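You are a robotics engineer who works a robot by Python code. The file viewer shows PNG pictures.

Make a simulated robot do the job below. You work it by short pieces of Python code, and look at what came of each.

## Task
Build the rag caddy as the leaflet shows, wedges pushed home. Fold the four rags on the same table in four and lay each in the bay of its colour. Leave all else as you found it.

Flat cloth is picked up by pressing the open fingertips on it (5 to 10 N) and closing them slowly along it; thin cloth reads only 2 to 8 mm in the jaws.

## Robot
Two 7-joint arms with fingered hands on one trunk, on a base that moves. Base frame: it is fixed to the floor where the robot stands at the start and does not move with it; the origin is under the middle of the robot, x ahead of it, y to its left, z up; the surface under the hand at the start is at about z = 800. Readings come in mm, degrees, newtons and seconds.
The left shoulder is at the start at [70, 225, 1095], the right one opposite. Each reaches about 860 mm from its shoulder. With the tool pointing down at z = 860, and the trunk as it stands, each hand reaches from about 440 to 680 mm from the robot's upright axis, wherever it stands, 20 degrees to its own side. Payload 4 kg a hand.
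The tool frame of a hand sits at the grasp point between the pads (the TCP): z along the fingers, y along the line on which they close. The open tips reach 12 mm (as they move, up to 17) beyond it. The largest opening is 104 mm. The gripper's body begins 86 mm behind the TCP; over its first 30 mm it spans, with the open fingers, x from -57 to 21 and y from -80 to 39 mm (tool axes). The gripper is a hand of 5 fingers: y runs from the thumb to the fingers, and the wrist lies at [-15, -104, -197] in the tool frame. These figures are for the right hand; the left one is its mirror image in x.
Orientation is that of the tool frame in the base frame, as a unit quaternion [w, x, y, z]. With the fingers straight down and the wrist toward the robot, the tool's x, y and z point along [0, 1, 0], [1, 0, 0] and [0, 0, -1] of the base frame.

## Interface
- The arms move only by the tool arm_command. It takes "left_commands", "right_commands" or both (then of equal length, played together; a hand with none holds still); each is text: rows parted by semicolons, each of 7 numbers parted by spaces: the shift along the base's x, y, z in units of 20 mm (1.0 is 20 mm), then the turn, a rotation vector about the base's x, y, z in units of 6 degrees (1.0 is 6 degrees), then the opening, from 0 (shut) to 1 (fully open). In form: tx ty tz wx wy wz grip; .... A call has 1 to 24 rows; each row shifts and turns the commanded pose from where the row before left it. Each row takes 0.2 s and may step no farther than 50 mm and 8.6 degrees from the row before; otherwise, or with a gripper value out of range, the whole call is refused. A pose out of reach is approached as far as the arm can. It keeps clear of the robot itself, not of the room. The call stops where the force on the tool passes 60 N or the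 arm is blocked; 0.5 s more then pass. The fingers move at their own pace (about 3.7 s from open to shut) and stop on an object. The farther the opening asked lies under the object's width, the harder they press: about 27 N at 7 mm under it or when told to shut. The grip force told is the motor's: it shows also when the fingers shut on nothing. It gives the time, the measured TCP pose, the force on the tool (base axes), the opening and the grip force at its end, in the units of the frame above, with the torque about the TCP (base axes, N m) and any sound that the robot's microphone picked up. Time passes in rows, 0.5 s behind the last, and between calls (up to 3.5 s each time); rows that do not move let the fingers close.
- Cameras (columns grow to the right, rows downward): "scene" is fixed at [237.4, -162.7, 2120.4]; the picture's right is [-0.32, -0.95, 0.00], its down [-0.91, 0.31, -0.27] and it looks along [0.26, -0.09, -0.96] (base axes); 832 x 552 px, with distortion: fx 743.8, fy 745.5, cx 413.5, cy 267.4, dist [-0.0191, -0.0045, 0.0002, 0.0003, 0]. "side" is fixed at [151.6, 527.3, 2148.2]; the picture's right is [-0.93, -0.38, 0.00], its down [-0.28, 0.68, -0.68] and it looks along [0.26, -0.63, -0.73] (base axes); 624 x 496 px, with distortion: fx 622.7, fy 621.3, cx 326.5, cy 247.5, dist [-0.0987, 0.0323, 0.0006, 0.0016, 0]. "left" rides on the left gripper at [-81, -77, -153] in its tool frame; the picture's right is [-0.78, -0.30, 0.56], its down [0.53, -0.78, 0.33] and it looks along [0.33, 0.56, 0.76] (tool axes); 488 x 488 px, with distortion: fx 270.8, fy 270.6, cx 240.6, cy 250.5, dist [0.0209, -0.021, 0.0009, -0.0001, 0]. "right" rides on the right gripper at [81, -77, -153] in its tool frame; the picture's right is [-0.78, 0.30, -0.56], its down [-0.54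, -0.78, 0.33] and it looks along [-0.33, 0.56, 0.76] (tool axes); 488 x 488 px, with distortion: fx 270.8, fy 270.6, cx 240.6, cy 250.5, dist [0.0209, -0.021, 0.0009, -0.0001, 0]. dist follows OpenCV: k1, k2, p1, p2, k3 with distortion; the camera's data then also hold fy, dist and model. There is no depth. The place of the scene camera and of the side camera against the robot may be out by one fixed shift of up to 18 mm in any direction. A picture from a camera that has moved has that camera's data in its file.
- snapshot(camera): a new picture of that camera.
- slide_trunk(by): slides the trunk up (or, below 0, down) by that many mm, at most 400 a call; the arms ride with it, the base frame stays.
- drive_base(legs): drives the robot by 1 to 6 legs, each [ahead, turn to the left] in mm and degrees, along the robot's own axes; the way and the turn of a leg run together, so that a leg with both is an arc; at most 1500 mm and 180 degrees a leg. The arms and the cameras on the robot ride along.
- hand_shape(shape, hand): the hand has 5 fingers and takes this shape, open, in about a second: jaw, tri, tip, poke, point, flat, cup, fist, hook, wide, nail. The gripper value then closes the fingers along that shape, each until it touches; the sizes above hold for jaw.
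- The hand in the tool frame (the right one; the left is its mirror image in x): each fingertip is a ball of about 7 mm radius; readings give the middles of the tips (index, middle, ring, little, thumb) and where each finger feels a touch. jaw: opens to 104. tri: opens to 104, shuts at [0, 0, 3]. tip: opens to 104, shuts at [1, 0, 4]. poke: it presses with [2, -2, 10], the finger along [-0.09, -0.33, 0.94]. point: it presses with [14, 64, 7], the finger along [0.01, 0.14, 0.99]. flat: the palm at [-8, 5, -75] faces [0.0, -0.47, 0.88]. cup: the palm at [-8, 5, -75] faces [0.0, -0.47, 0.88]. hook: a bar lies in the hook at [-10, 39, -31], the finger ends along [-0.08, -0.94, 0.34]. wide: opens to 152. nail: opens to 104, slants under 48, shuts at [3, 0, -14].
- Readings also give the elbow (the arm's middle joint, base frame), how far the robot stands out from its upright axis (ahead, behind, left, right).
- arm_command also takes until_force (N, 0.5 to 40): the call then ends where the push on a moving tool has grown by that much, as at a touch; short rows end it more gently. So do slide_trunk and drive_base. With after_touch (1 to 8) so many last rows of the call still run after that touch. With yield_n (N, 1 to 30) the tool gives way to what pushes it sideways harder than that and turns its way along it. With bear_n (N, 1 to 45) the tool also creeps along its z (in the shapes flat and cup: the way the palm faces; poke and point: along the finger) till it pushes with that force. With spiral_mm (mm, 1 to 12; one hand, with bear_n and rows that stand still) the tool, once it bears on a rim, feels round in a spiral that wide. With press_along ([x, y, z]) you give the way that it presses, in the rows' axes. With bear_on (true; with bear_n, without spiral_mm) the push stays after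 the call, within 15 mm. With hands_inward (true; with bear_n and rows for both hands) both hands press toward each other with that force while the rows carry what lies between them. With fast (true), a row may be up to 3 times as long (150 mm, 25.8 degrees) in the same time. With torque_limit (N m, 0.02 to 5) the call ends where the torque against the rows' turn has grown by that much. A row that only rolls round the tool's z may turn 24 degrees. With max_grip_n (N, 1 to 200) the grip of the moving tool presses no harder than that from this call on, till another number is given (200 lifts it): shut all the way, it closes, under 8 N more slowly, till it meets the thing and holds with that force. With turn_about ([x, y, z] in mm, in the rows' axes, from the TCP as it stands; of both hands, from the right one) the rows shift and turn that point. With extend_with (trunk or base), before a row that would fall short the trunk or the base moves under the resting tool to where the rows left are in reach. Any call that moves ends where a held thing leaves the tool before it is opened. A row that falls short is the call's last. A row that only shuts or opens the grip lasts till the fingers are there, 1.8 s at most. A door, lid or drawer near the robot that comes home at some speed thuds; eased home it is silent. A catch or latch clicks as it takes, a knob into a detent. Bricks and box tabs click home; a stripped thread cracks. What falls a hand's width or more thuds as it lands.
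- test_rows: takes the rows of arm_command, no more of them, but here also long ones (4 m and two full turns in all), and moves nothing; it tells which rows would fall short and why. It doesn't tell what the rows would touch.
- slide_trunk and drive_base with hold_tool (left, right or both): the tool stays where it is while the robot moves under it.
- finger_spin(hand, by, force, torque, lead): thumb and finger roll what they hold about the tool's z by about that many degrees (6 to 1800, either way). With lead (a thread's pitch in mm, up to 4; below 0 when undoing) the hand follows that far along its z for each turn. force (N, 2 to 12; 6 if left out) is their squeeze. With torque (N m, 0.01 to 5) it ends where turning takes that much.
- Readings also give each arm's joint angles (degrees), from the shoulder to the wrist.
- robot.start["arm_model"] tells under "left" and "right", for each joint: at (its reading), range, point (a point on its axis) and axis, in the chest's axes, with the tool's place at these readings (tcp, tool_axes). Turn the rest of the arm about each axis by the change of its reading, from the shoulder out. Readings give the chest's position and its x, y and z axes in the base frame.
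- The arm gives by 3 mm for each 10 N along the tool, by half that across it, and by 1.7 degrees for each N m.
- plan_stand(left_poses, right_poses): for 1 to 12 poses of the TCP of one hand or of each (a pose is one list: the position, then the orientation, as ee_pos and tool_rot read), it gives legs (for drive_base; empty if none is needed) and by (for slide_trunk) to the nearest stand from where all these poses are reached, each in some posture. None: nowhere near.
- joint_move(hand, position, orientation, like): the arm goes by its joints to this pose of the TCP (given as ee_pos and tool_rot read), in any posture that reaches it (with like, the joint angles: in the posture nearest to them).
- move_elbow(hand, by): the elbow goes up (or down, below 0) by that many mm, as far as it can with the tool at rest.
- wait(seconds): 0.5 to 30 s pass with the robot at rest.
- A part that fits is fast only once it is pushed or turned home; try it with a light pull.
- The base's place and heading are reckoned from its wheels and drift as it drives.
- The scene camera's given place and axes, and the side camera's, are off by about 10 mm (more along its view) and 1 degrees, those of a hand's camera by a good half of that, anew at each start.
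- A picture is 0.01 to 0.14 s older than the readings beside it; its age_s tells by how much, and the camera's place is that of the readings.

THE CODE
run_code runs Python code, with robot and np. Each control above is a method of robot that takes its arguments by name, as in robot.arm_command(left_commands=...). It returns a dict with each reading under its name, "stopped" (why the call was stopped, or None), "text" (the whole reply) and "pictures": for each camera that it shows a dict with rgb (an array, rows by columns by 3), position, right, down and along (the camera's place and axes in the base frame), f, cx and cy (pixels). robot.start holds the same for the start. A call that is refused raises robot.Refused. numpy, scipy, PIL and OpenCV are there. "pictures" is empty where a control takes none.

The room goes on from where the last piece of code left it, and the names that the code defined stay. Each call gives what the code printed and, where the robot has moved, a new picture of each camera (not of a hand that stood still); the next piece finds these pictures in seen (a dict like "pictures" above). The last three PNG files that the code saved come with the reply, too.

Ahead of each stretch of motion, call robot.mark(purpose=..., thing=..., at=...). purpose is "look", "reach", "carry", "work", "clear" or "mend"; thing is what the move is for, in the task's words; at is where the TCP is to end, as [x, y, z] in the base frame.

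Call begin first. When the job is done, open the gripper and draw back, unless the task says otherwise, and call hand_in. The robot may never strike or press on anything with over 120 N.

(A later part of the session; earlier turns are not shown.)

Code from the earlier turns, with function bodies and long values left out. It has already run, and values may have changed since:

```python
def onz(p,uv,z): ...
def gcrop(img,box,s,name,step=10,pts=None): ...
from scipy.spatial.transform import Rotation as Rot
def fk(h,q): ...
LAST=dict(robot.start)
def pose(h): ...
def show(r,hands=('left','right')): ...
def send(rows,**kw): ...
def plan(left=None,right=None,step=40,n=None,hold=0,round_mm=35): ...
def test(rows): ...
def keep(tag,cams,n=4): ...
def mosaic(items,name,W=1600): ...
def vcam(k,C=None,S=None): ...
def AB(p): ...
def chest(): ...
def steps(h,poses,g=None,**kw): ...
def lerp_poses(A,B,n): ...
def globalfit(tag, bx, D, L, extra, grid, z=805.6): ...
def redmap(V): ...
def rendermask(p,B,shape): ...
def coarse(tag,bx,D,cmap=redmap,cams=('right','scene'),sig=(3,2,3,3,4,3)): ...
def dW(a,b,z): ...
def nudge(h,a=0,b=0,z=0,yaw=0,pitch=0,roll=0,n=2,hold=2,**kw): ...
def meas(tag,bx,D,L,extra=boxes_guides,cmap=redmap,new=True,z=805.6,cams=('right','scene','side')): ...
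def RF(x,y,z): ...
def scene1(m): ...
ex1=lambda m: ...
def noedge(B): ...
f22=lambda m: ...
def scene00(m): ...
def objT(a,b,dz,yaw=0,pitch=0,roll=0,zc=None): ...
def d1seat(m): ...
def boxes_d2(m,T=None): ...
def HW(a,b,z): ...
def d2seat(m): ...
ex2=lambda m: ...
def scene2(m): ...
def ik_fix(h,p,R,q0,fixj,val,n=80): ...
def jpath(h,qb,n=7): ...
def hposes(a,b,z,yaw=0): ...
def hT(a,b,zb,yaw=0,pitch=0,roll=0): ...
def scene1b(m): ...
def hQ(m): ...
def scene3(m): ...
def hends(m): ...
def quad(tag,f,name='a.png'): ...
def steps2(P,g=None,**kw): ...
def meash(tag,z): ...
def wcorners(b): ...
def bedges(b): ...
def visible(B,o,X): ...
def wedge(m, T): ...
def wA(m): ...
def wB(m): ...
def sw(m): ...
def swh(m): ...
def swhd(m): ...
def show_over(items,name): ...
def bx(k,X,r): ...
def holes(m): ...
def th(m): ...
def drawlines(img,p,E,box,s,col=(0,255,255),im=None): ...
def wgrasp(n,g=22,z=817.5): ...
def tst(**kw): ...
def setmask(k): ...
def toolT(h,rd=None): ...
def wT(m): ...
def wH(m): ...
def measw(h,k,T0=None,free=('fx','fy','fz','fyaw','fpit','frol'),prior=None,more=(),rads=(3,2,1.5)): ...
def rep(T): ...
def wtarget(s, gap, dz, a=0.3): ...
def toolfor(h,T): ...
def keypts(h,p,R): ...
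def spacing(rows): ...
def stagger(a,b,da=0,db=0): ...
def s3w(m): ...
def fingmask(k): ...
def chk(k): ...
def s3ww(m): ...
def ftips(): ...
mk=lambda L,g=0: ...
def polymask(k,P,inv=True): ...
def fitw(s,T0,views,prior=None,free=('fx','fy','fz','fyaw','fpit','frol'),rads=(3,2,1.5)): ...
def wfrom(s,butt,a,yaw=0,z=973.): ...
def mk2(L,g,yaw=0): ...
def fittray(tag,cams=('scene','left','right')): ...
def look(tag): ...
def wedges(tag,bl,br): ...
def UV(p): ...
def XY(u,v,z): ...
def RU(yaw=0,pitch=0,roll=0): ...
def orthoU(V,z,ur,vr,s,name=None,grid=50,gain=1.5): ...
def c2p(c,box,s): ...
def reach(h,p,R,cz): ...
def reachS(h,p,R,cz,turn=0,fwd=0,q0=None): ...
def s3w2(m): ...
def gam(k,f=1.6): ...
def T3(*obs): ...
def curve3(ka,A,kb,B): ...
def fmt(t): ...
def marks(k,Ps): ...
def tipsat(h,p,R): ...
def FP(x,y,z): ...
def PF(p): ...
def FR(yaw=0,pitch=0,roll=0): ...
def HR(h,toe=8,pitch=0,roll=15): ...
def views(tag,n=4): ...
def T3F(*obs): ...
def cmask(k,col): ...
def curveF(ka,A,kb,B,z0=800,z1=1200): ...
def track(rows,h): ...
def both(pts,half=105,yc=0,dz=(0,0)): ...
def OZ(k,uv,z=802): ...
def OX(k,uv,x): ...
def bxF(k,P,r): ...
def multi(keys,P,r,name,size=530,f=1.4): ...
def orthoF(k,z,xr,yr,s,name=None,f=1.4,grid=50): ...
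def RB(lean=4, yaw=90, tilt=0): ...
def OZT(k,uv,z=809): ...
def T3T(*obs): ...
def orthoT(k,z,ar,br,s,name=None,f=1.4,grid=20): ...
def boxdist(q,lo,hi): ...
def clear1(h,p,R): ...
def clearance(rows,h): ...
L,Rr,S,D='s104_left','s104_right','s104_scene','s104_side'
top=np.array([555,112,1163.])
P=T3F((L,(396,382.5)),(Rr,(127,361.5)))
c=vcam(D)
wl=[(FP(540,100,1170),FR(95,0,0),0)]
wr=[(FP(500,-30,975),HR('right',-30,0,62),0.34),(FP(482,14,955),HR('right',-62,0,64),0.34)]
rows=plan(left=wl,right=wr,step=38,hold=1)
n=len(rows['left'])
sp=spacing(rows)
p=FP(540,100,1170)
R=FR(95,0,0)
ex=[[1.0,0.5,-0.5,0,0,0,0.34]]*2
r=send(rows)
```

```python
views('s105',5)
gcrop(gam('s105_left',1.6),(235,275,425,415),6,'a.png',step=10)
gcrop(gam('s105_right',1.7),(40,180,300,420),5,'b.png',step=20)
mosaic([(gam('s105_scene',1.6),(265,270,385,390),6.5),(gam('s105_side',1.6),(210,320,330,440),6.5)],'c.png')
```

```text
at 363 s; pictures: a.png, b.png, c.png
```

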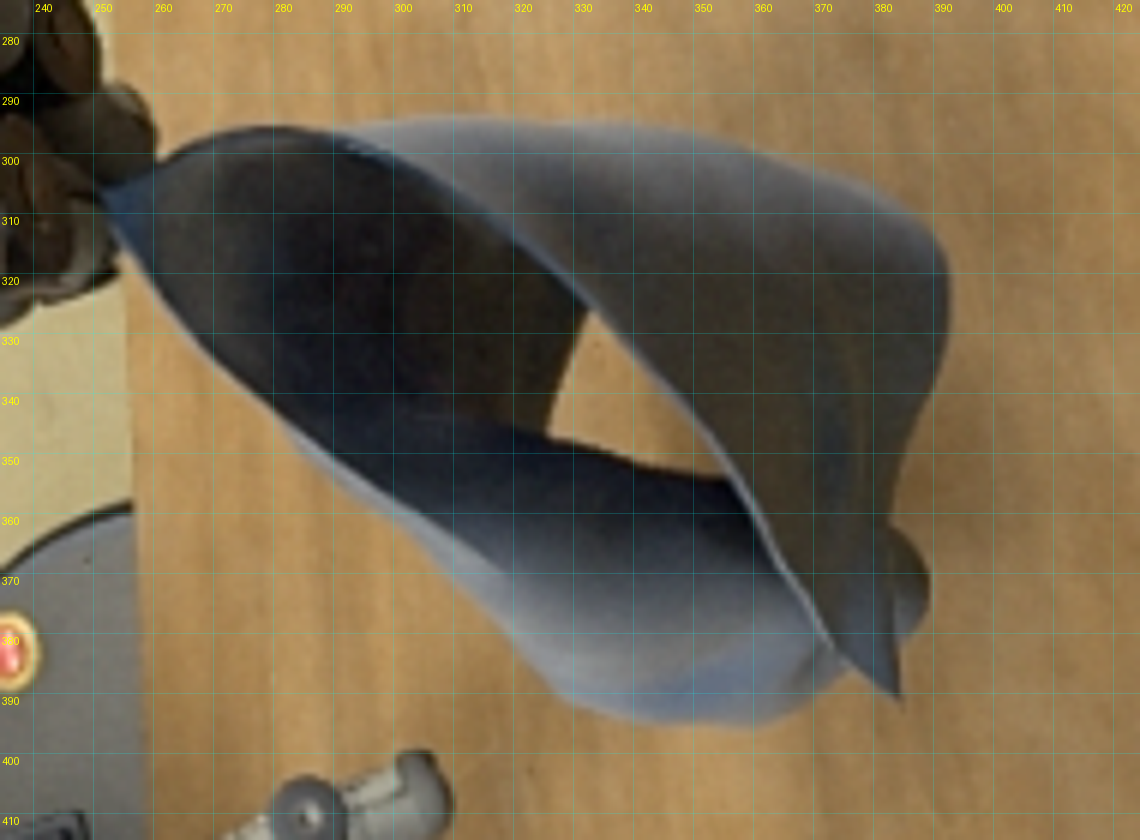

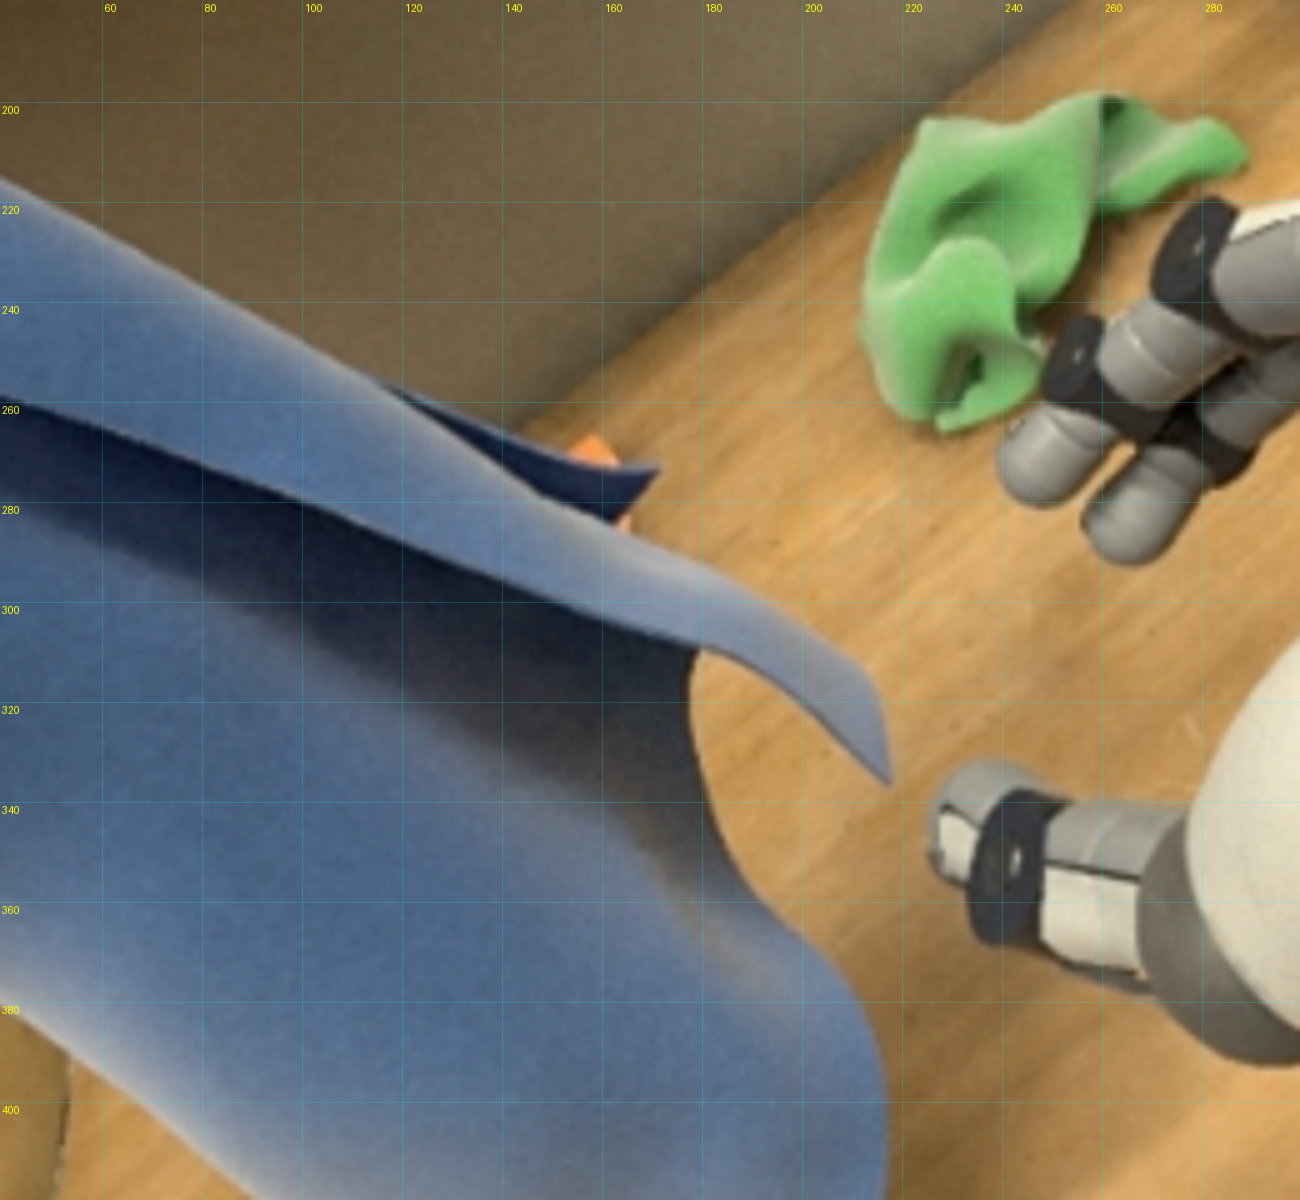

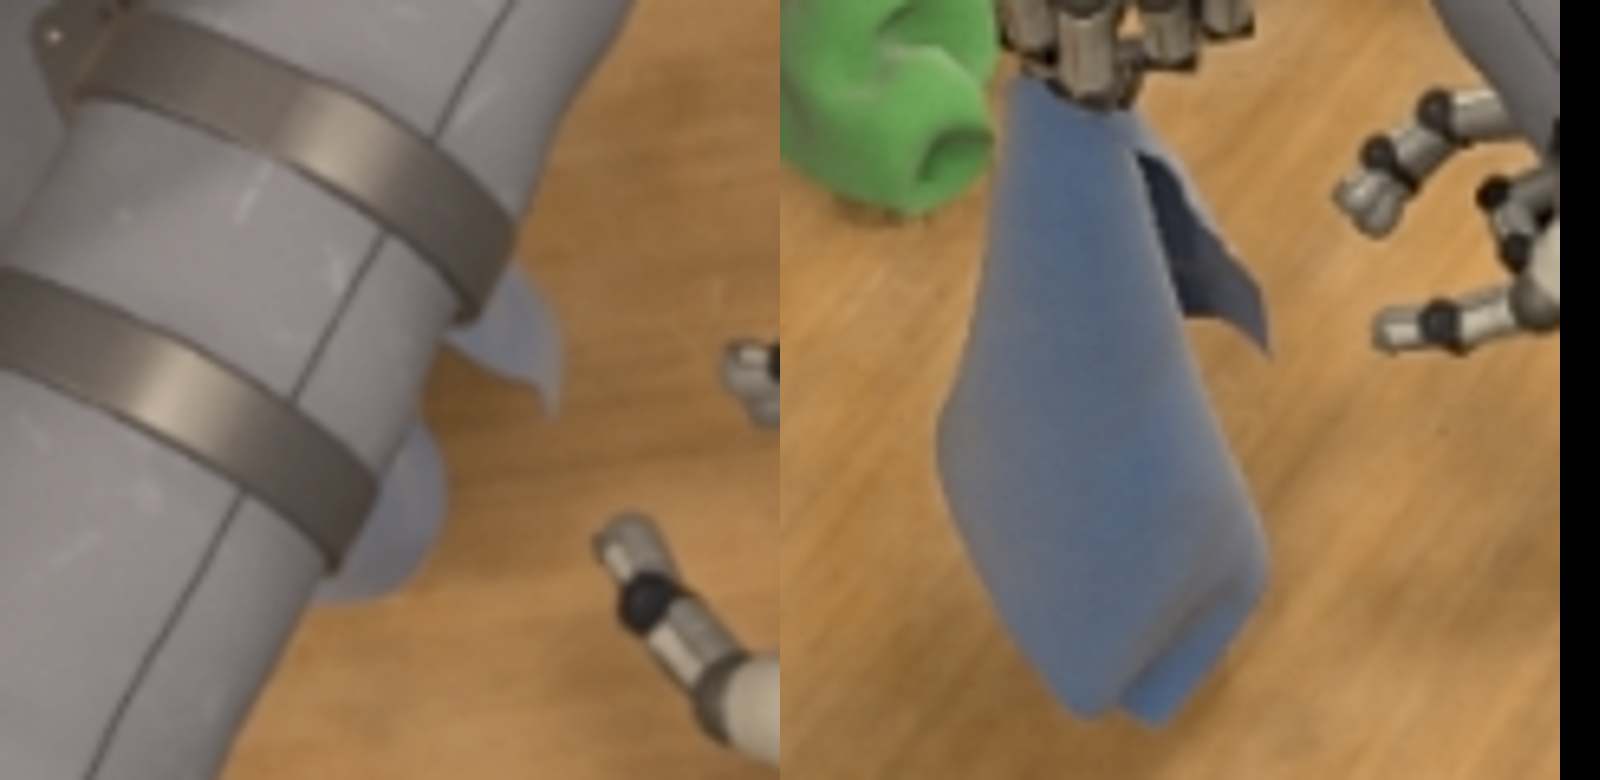

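```python
L,Rr,S,D='s105_left','s105_right','s105_scene','s105_side'
P=T3F((Rr,(218,336.5)),(D,(285.7,375.4)),(S,(350.4,334.3)));print('C',P)
print('up edge');print(curveF(Rr,[(218,336.5),(208,327),(198,318),(180,308),(150,299),(100,279)],D,[(285.7,375.4),(284.5,369),(283,363),(278,357),(272,348),(266,341)],850,1170))
print(curveF(Rr,[(218,336.5),(208,327),(198,318),(180,308)],S,[(350.4,334.3),(347,329),(342,327),(334,322)],850,1170))
print('bottom edge');print(curveF(Rr,[(218,336.5),(216,322),(212,312),(198,303),(180,292)],S,[(350.4,334.3),(351.5,326),(350,318),(344,311)],850,1170))
print(curveF(Rr,[(218,336.5),(216,322),(212,312),(198,303),(180,292)],D,[(285.7,375.4),(282,371),(277,368.5),(272,368.5)],850,1170))
print('A',T3F((L,(385,391.5)),(Rr,(171,273.5))))
print('elbow',AB(np.array(LAST['right_elbow'])),UV(np.array(LAST['right_elbow'])))
p,R=pose('right');print([PF(x) for x in tipsat('right',p,R)])
```

```text
C (array([514.2,  44.8, 921.6]), [1.0, 1.2, 0.8])
up edge
[[ 514.1   44.7  923.1    0. ]
 [ 515.5   44.1  937.8    0. ]
 [ 516.8   43.8  951.     0. ]
 [ 517.1   46.5  970.4    0.1]
 [ 518.4   54.   993.     0.1]
 [ 523.3   62.4 1024.4    0.1]]
[[521.   45.2 915.2   0. ]
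 [509.3  43.7 944.3   0. ]
 [505.3  43.1 962.1   0.2]
 [513.7  46.2 973.2   0. ]]
bottom edge
[[513.5  44.7 923.9   0.4]
 [556.3  38.1 890.7   0. ]
 [539.9  33.6 920.8   0.8]
 [526.6  35.8 952.5   0. ]
 [543.6  38.9 959.7   0. ]]
[[515.1  44.8 922.    0. ]
 [527.   37.5 922.2   0. ]
 [544.2  33.6 916.5   0. ]
 [551.5  36.  930.1   3.3]
 [550.7  39.1 954.2   7.8]]
A (array([570.8,  31.4, 960.2]), [1.3, 1.3])
elbow [-363.8   87.1  879. ] [ 325.2 -390.3  879. ]
[array([500.8,  -3.1, 960.7]), array([493.9,  -7.6, 946.4]), array([471.2,  37.8, 953.9])]
at 363 s; pictures: none, as the robot has not moved
```

```python
def swivel(h,p,R,j=0,vals=None):
    c,C=chest(); q=np.array(LAST[h+'_joint angles'],float); out=[]
    for v in vals:
        q2,e=ik_fix(h,p,R,q,j,v); t,Rt,P_,A_=fk(h,q2)
        ang=np.degrees(np.linalg.norm(Rot.from_matrix((C@Rt)@R.T).as_rotvec()))
        if e<2 and ang<1: out.append((np.round(q2),np.round(C@P_[3]+c))); q=q2
    return out
for yaw,roll,z in ((-62,64,955),(-62,64,985),(-72,64,985),(-72,50,985)):
    print(yaw,roll,z)
    for q,el in swivel('right',FP(531,38,z) if z>955 else FP(482,14,955),HR('right',yaw,0,roll),0,range(25,90,8)): print('  ',q,el)
```

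```text
-62 64 955
   [  25.    5.  -63.  123.  -44. -104.  129.] [ 214. -426.  856.]
   [  33.    8.  -70.  123.  -37. -110.  136.] [ 253. -442.  879.]
   [  41.   10.  -76.  123.  -30. -115.  144.] [ 288. -453.  907.]
-62 64 985
   [ 25.  -6. -53. 115. -45. -96. 120.] [ 211. -367.  861.]
   [  33.   -1.  -59.  115.  -38. -103.  128.] [ 252. -393.  880.]
   [  41.    3.  -66.  115.  -30. -108.  136.] [ 289. -413.  907.]
   [  49.    6.  -72.  115.  -22. -112.  145.] [ 320. -428.  939.]
   [  57.    8.  -79.  115.  -13. -115.  154.] [ 346. -437.  975.]
-72 64 985
   [  25.  -12.  -54.  108.  -55. -101.  123.] [ 205. -332.  867.]
   [  33.   -7.  -60.  108.  -47. -109.  130.] [ 247. -357.  884.]
-72 50 985
   [  25.  -22.  -45.  105.  -56. -106.  107.] [ 196. -283.  884.]
   [  33.  -15.  -51.  105.  -46. -114.  114.] [ 240. -315.  894.]
at 363 s; pictures: none, as the robot has not moved
```

```python
wl=[(FP(535,100,1200),FR(107,0,0),0)]
wr=[(FP(497,21,974),HR('right',-62,0,64),0.34)]
rows=plan(left=wl,right=wr,n=7,hold=1); n=len(rows['left'])
print(n,fmt(test(rows))); sp=spacing(rows); print(min(sp)); print(UV(FP(535,100,1200)+FR(107,0,0)@np.array([-81,-77,-153])))
robot.mark(purpose='reach',thing='blue rag',at=list(map(float,FP(536,38,964))))
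if 'every row' in fmt(test(rows)):
    r=send(rows); show(r)
    views('s106',1); views('s106',3)
    gcrop(gam('s106_right',1.7),(120,220,300,400),5,'b.png',step=20)
    mosaic([(gam('s106_scene',1.6),(300,280,400,380),7.5),(gam('s106_side',1.6),(240,310,340,410),7.5)],'c.png')
```

```text
8 every row is in reach
194
[ 618.6   -6.8 1353. ]
t 364.9 stopped: None
  left [504.9, -69.4, 1199.9] ypr [111.2   0.1   0.2] F [-0.8, 0.0, -1.0] M [-0.13, -0.14, -0.21] w 0.0 gf 27.1 q [ 141.   -9. -146.   55.  140. -115.  135.] el [254.0, -27.0, 1392.0]
  right [473.0, -151.8, 973.5] ypr [-57.7   0.1  63.7] F [-1.4, -0.9, -0.6] M [-0.18, -0.01, 0.06] w 34.2 gf 0.1 q [  33.    4.  -65.  122.  -38. -109.  131.] el [253.0, -422.0, 879.0]
  > left joints allow a turn about the tool's z of: [240.0, 0.0]
  > right joints allow a turn about the tool's z of: [30.0, -230.0]
at 366 s; pictures: scene, right, left, side, b.png, c.png
```

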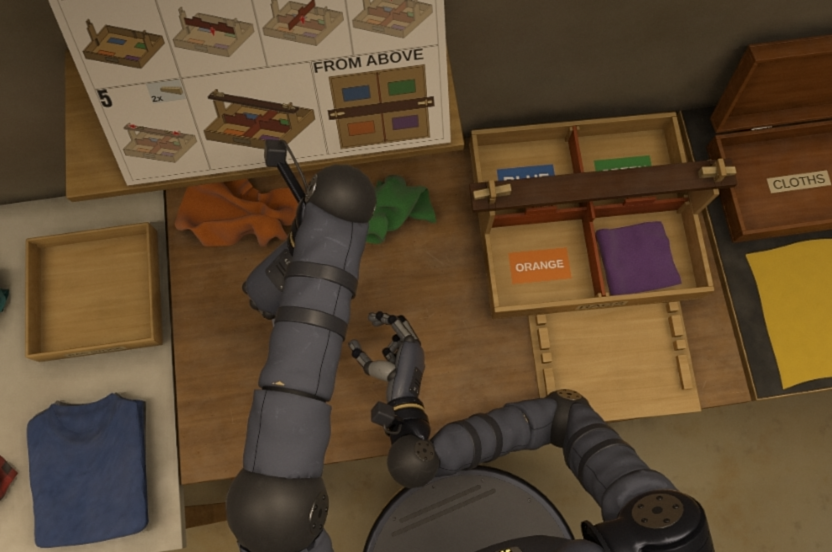

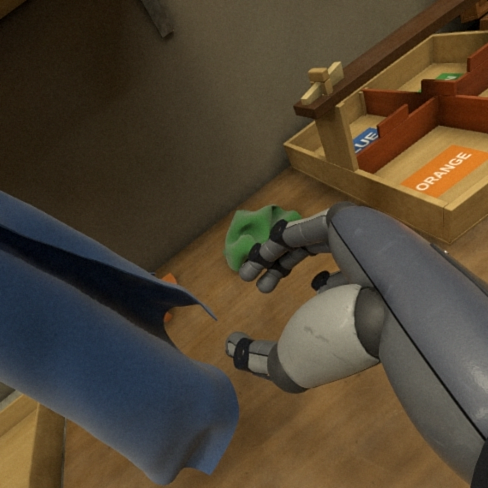

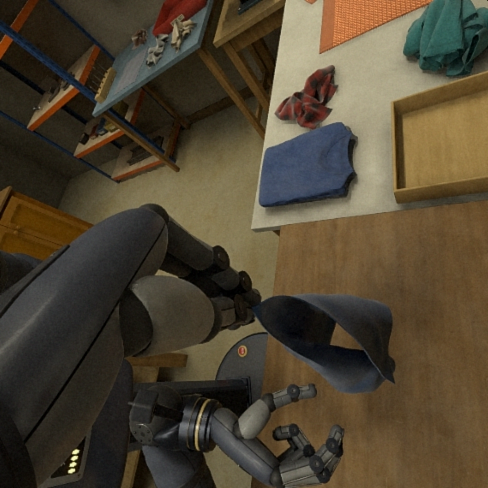

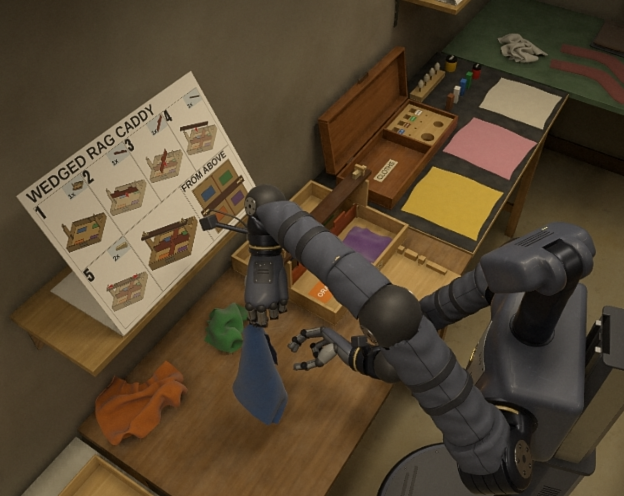

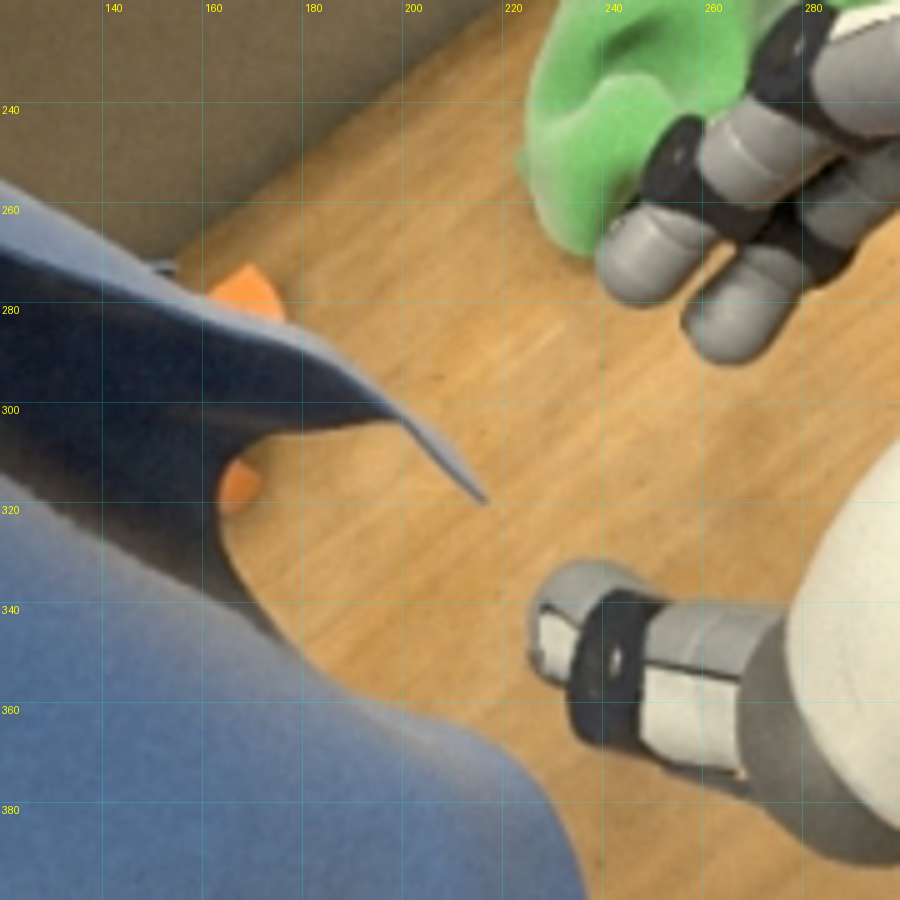

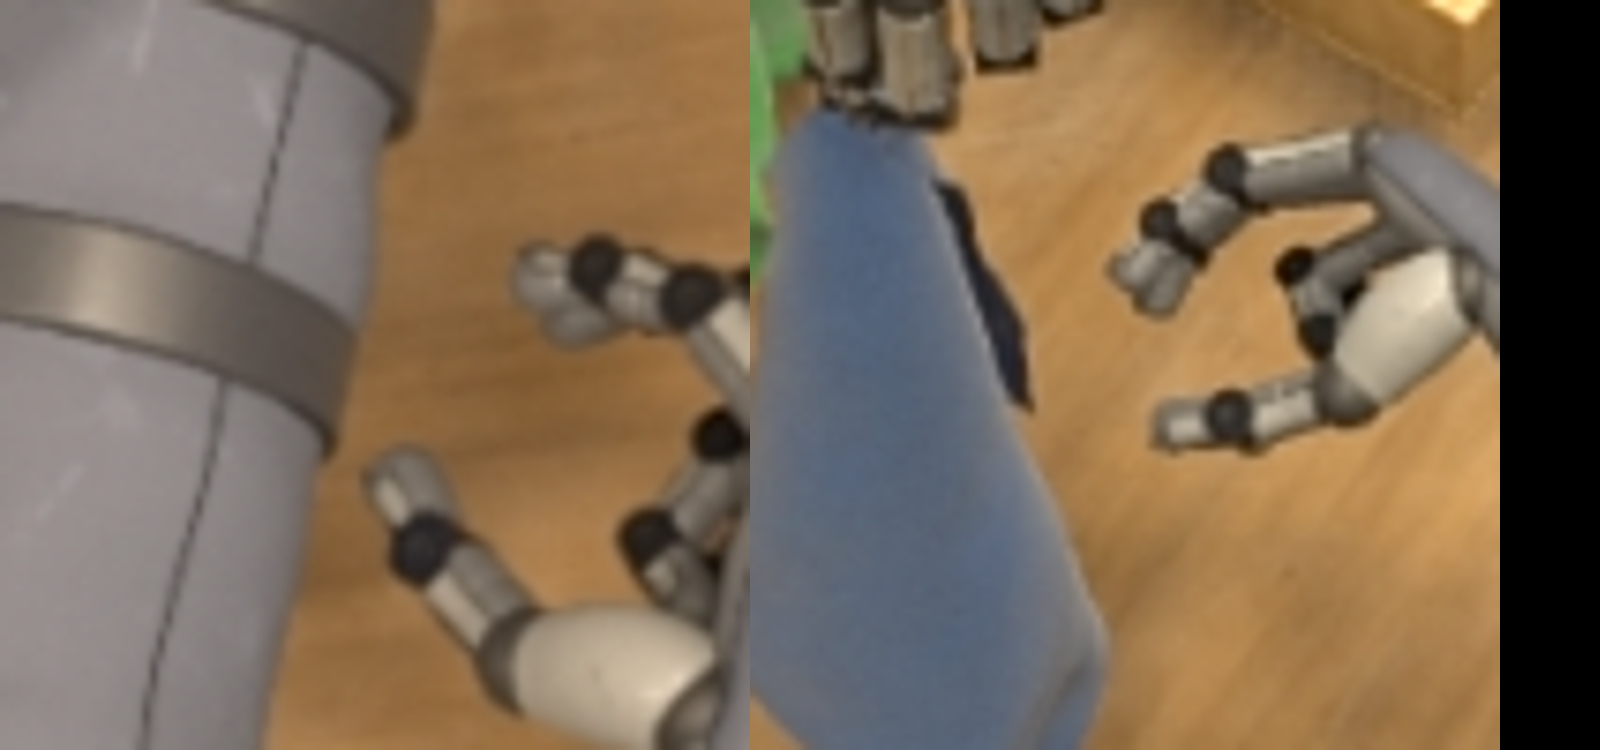

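```python
Rr,D='s106_right','s106_side'
P=T3F((Rr,(217,320)),(D,(277.7,365)));print('C',P)
E=curveF(Rr,[(217,320),(208,311),(198,301),(182,288),(160,281)],D,[(277.7,365),(277,359),(276.5,353),(273,346),(269,338),(266,333)],850,1170);print(E)
C=P[0]; tgt=C+[16,-3,12]; print(tgt)
RR=HR('right',-62,0,64); z=FR(0)@np.zeros(3)
d=np.array([0.88,0.47,0])
rows=plan(right=[(FP(*(tgt-24*d+[0,0,5])),RR,0.34),(FP(*tgt),RR,0.34)],step=14,round_mm=6)
print(len(rows['right']),fmt(test(rows)),spacing(rows))
r=send(rows); show(r,['right'])
keep('s107',['right','left','side'],1)
mosaic([(gam('s107_right',1.7),(140,220,320,400),4.4),(gam('s107_side',1.6),(240,310,340,410),7.5)],'a.png')
```

```text
C (array([532.8,  41.9, 950.8]), [0.5, 0.5])
[[ 532.8   41.6  951.3    0. ]
 [ 533.3   41.1  965.1    0. ]
 [ 533.7   40.6  979.4    0. ]
 [ 533.8   41.3  998.4    0.1]
 [ 533.1   47.3 1015.8    0. ]]
[548.8  38.9 962.8]
6 every row is in reach [188, 180, 171, 163, 157, 154]
t 367.3 stopped: None
  right [523.7, -129.5, 963.3] ypr [-57.7  -0.3  64. ] F [-3.1, -1.8, -0.1] M [-0.18, -0.17, 0.32] w 34.2 gf 0.1 q [  36.    2.  -62.  111.  -34. -101.  134.] el [266.0, -409.0, 889.0]
  > right joints allow a turn about the tool's z of: [30.0, -280.0]
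at 368 s; pictures: scene, right, side, a.png
```

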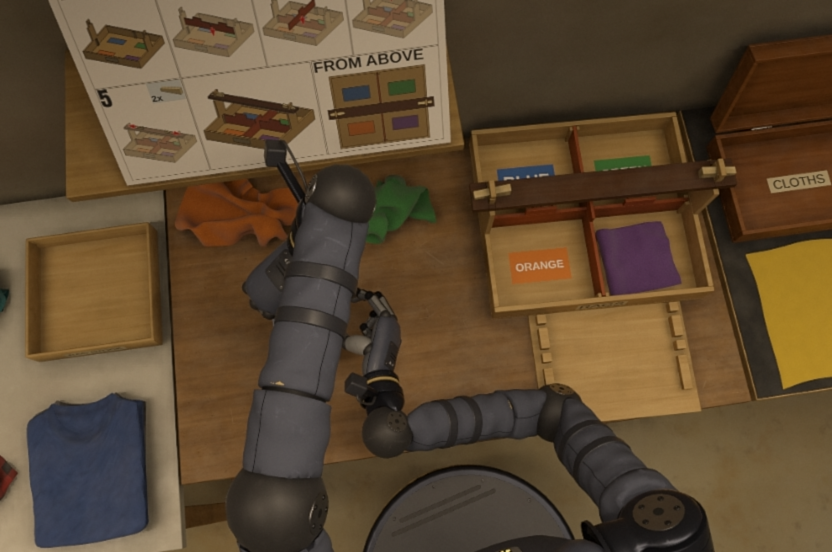

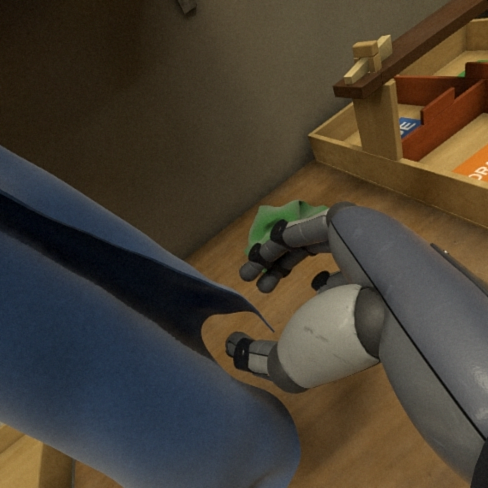

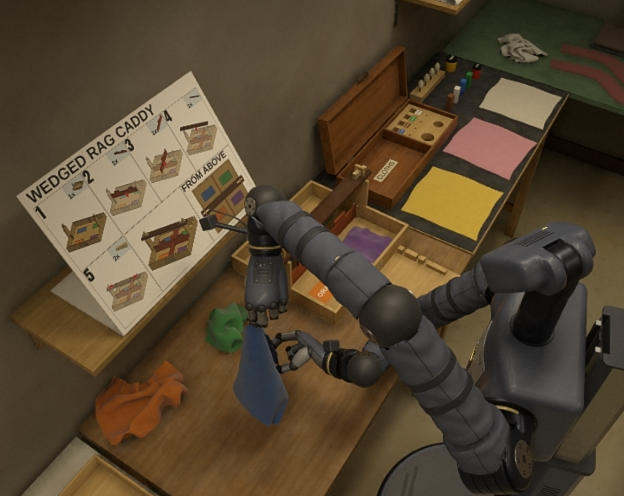

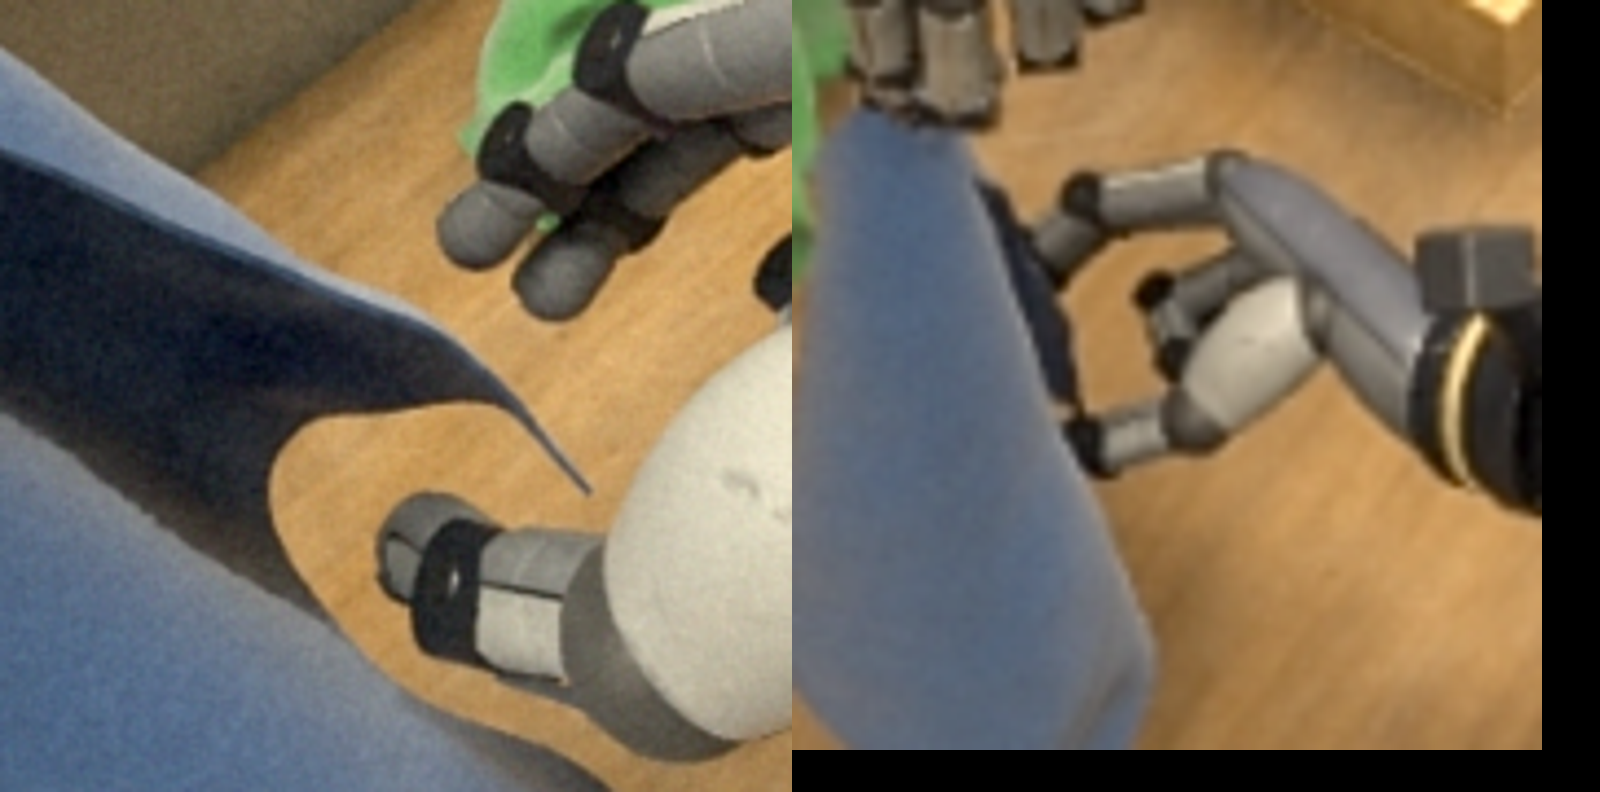

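```python
rows=plan(right=[(FP(548,36.5,964),RR,0)],n=2,hold=2)
for r_ in rows['right']: r_[6]=0
r=send(rows); show(r,['right'])
keep('s108',['right','left','side'],1)
mosaic([(gam('s108_right',1.7),(140,220,320,400),4.4),(gam('s108_left',1.8),(240,280,420,460),4.4)],'a.png')
print(np.linalg.norm(pose('left')[0]-pose('right')[0]))
```

```text
t 368.8 stopped: None
  right [522.3, -132.1, 963.9] ypr [-57.7   0.2  64.1] F [-2.3, 0.7, -0.5] M [-0.25, 0.07, -0.02] w 5.8 gf 0.0 q [  35.    2.  -62.  111.  -34. -101.  134.] el [265.0, -411.0, 888.0]
  > left_mean force: [-0.74, 0.16, -1.06]
  > right_mean force: [-2.32, 0.6, -0.3]
  > right joints allow a turn about the tool's z of: [30.0, -280.0]
244.56215978764996
at 371 s; pictures: scene, right, side, a.png
```

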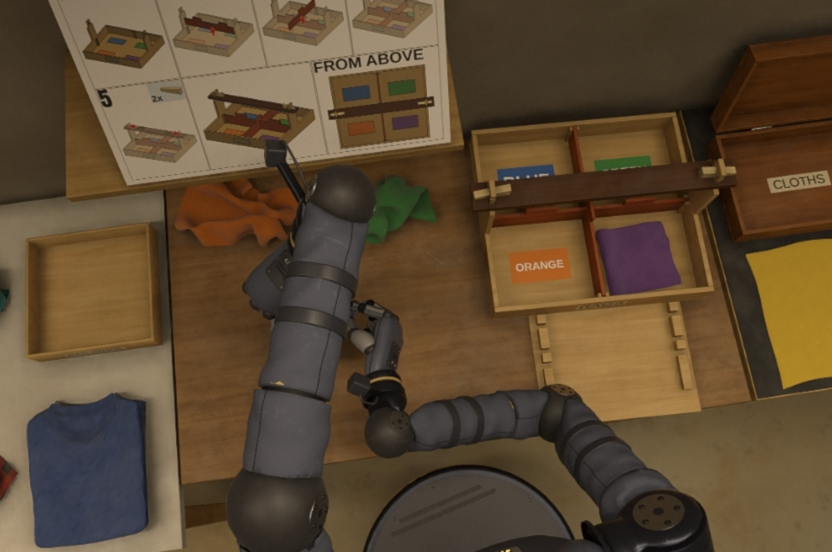

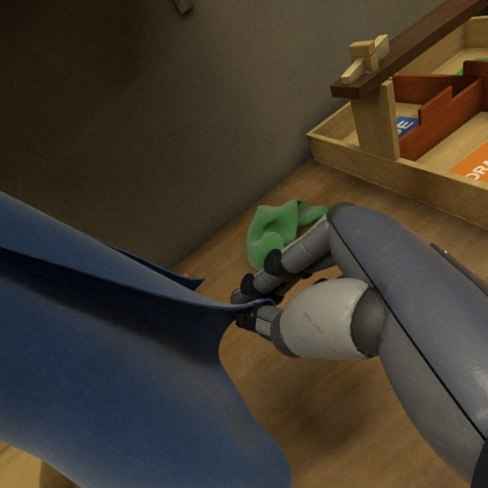

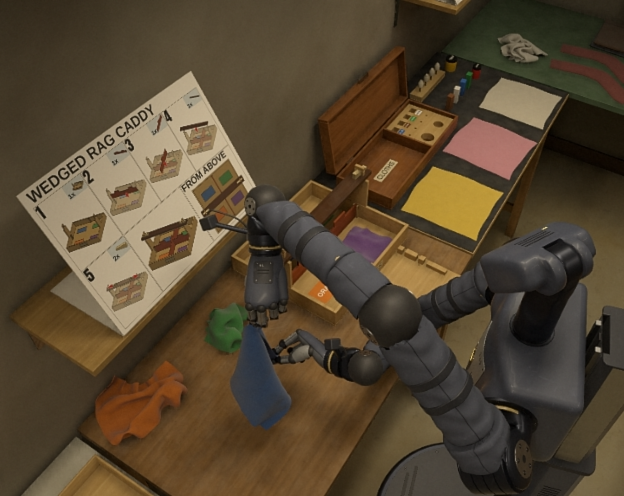

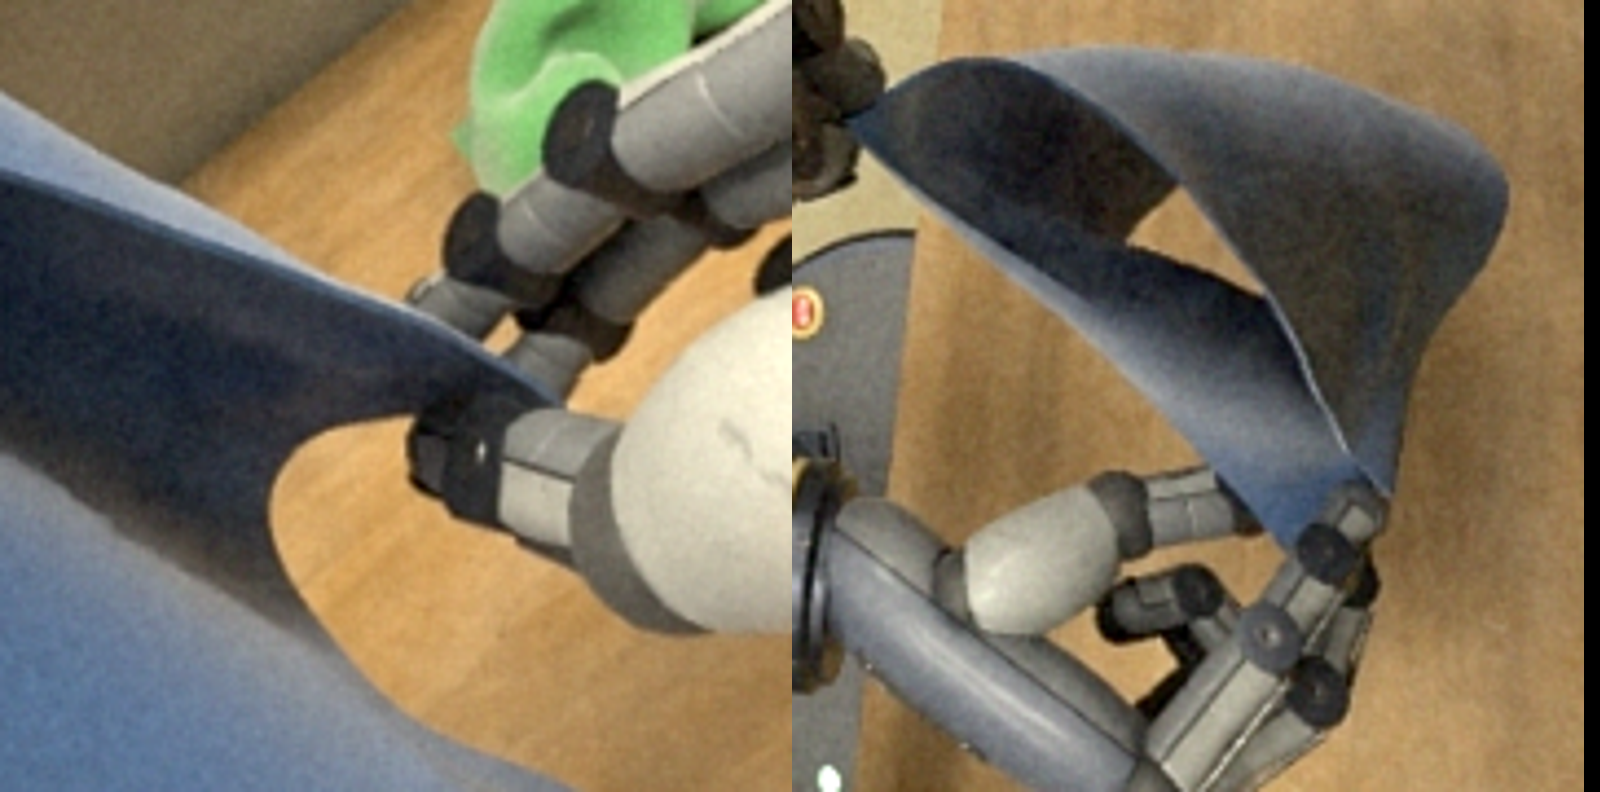

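```python
wl=[(FP(552,112,1160),FR(55,0,-4),0),(FP(605,124,1090),HR('left'),0)]
wr=[(FP(565,-40,1010),HR('right',-25,0,45),0),(FP(605,-112,1090),HR('right'),0)]
rows=plan(left=wl,right=wr,step=38,hold=1); n=len(rows['left'])
print(n,fmt(test(rows))); sp=spacing(rows); print(sp)
d=np.linalg.norm(track(rows,'left')-track(rows,'right'),axis=1);print(d)
assert min(sp)>110 and d.max()<245
robot.mark(purpose='work',thing='blue rag',at=list(map(float,FP(605,124,1090))))
r=send(rows); show(r)
views('s109',1); views('s109',3)
mosaic([(gam('s109_left',1.4),(128,130,488,488),2.2),(gam('s109_right',1.4),(0,130,360,488),2.2)],'a.png')
```

```text
19 every row is in reach
[152, 149, 148, 150, 155, 161, 170, 179, 169, 154, 143, 136, 135, 139, 147, 160, 173, 180, 180]
[240.1 233.3 227.3 222.3 218.2 215.2 213.2 212.1 209.3 206.3 205.  205.6 207.9 212.  217.8 225.  231.8 236.  236. ]
t 377.1 stopped: None
  left [572.9, -41.1, 1090.9] ypr [ -3.7  -0.2 -15.4] F [-1.3, -0.7, 1.8] M [0.13, 0.03, 0.11] w 0.0 gf 26.9 q [ 123.   41. -114.   96.   96.  -51.   53.] el [240.0, 239.0, 1286.0]
  right [590.1, -275.9, 1090.4] ypr [12.2 -0.1 14.9] F [-0.7, -0.9, -1.2] M [0.16, 0.1, -0.05] w 0.0 gf 27.0 q [ 73.  29. -41.  96.  58. -94.  45.] el [363.0, -556.0, 1078.0]
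  > left joints allow a turn about the tool's z of: [120.0, -130.0]
  > right joints allow a turn about the tool's z of: [120.0, -120.0]
at 380 s; pictures: scene, right, left, side, a.png
```

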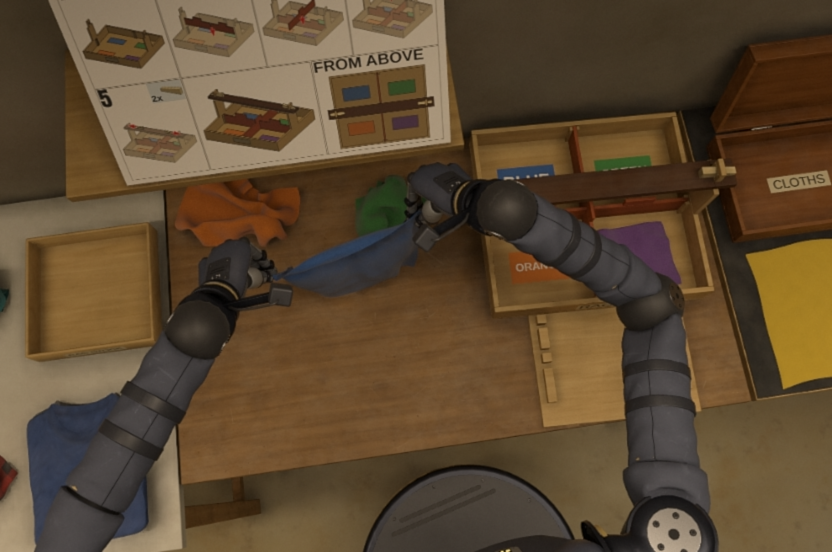

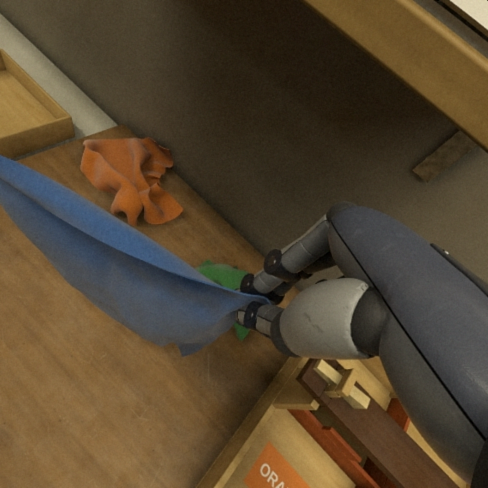

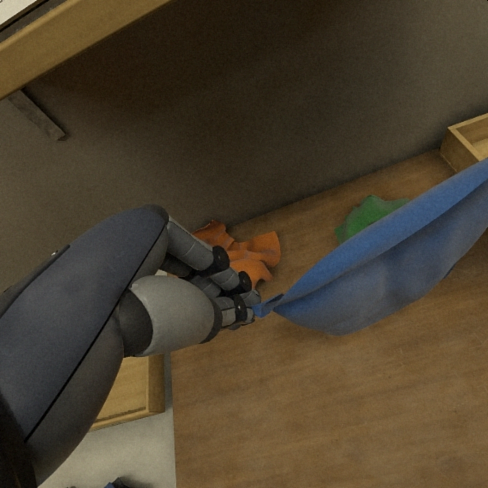

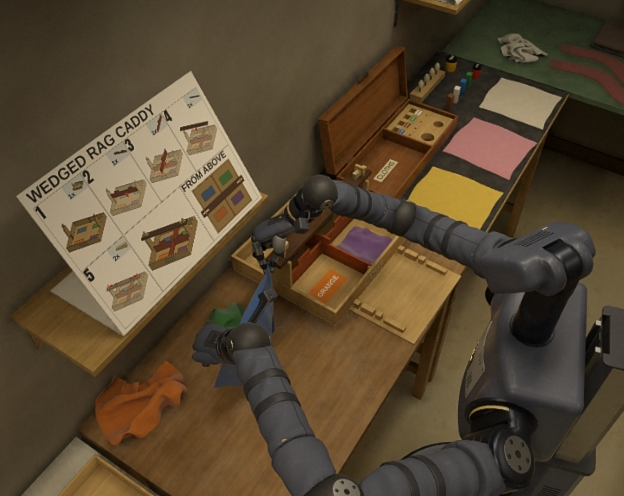

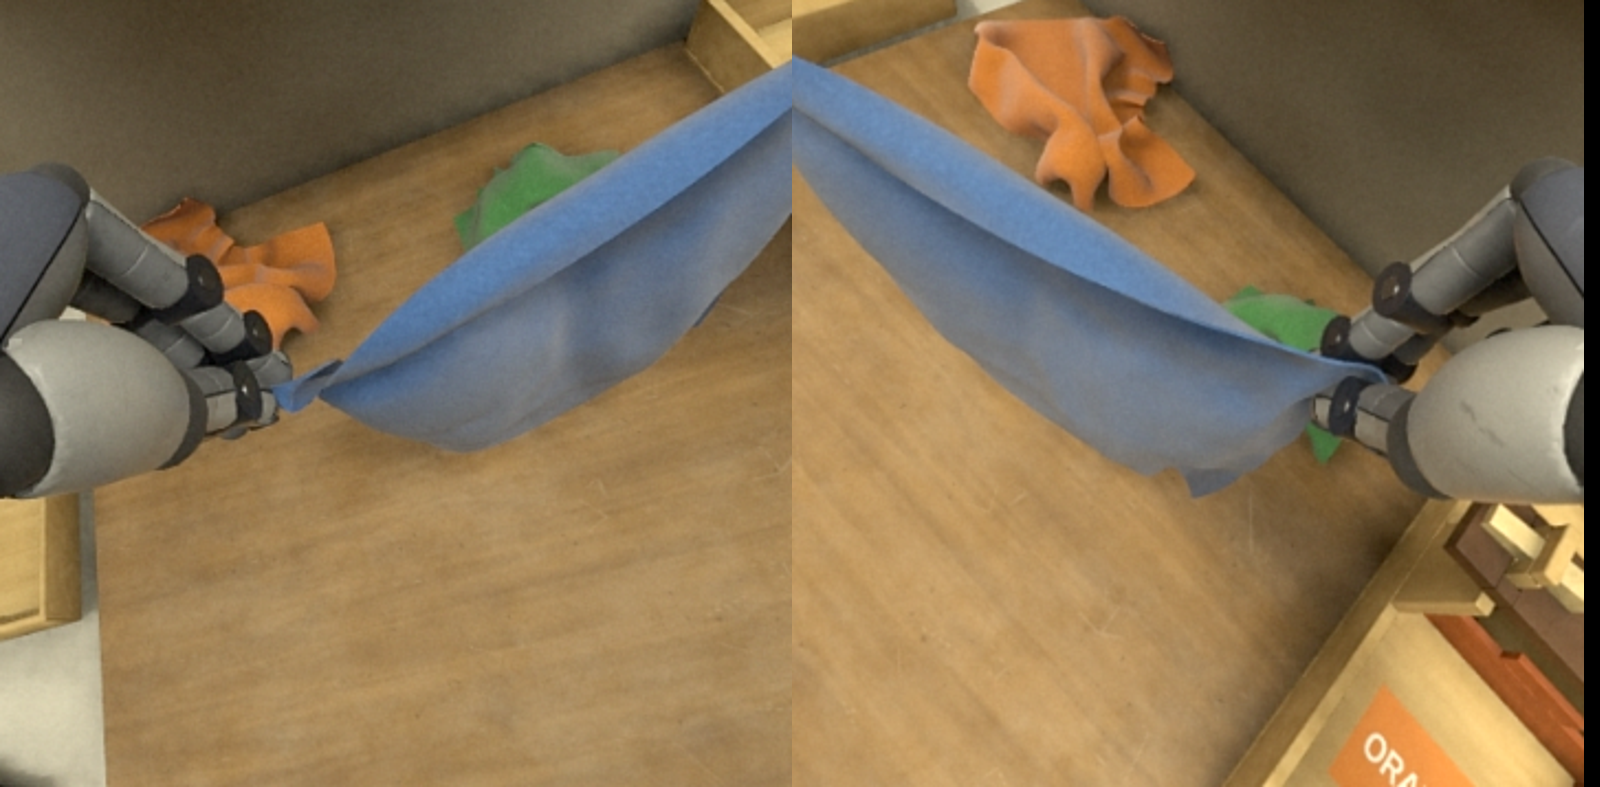

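```python
views('s109',5)
gcrop(gam('s109_left',1.7),(230,230,400,350),7,'a.png',step=10)
mosaic([(gam('s109_scene',1.7),(255,205,435,315),5),(gam('s109_side',1.7),(195,260,295,400),6)],'b.png')
for z in (830,850,870): print(z,OZ('s109_side',(214,387),z),np.linalg.norm(OZ('s109_side',(214,387),z)-[605,124,1090]))
for z in (830,850): print('BR',OZ('s109_right',(183,357),z),OZ('s109_right',(207,345),z))
print(T3F(('s109_right',(183,357)),('s109_scene',(414,267))))
print(T3F(('s109_left',(342,335)),('s109_scene',(333,297))))
```

```text
830 [687.5  78.3 830. ] 276.5768247702616
850 [680.5  88.1 850. ] 254.1437782043857
870 [673.4  98.  870. ] 231.8502965277379
BR [ 604.1 -107.   830. ] [ 635.9 -129.8  830. ]
BR [ 600.4 -105.6  850. ] [ 630.7 -127.3  850. ]
(array([ 603. , -105.8,  837. ]), [0.7, 0.7])
(array([606.2,  49.6, 839.9]), [0.1, 0.1])
at 380 s; pictures: a.png, b.png
```

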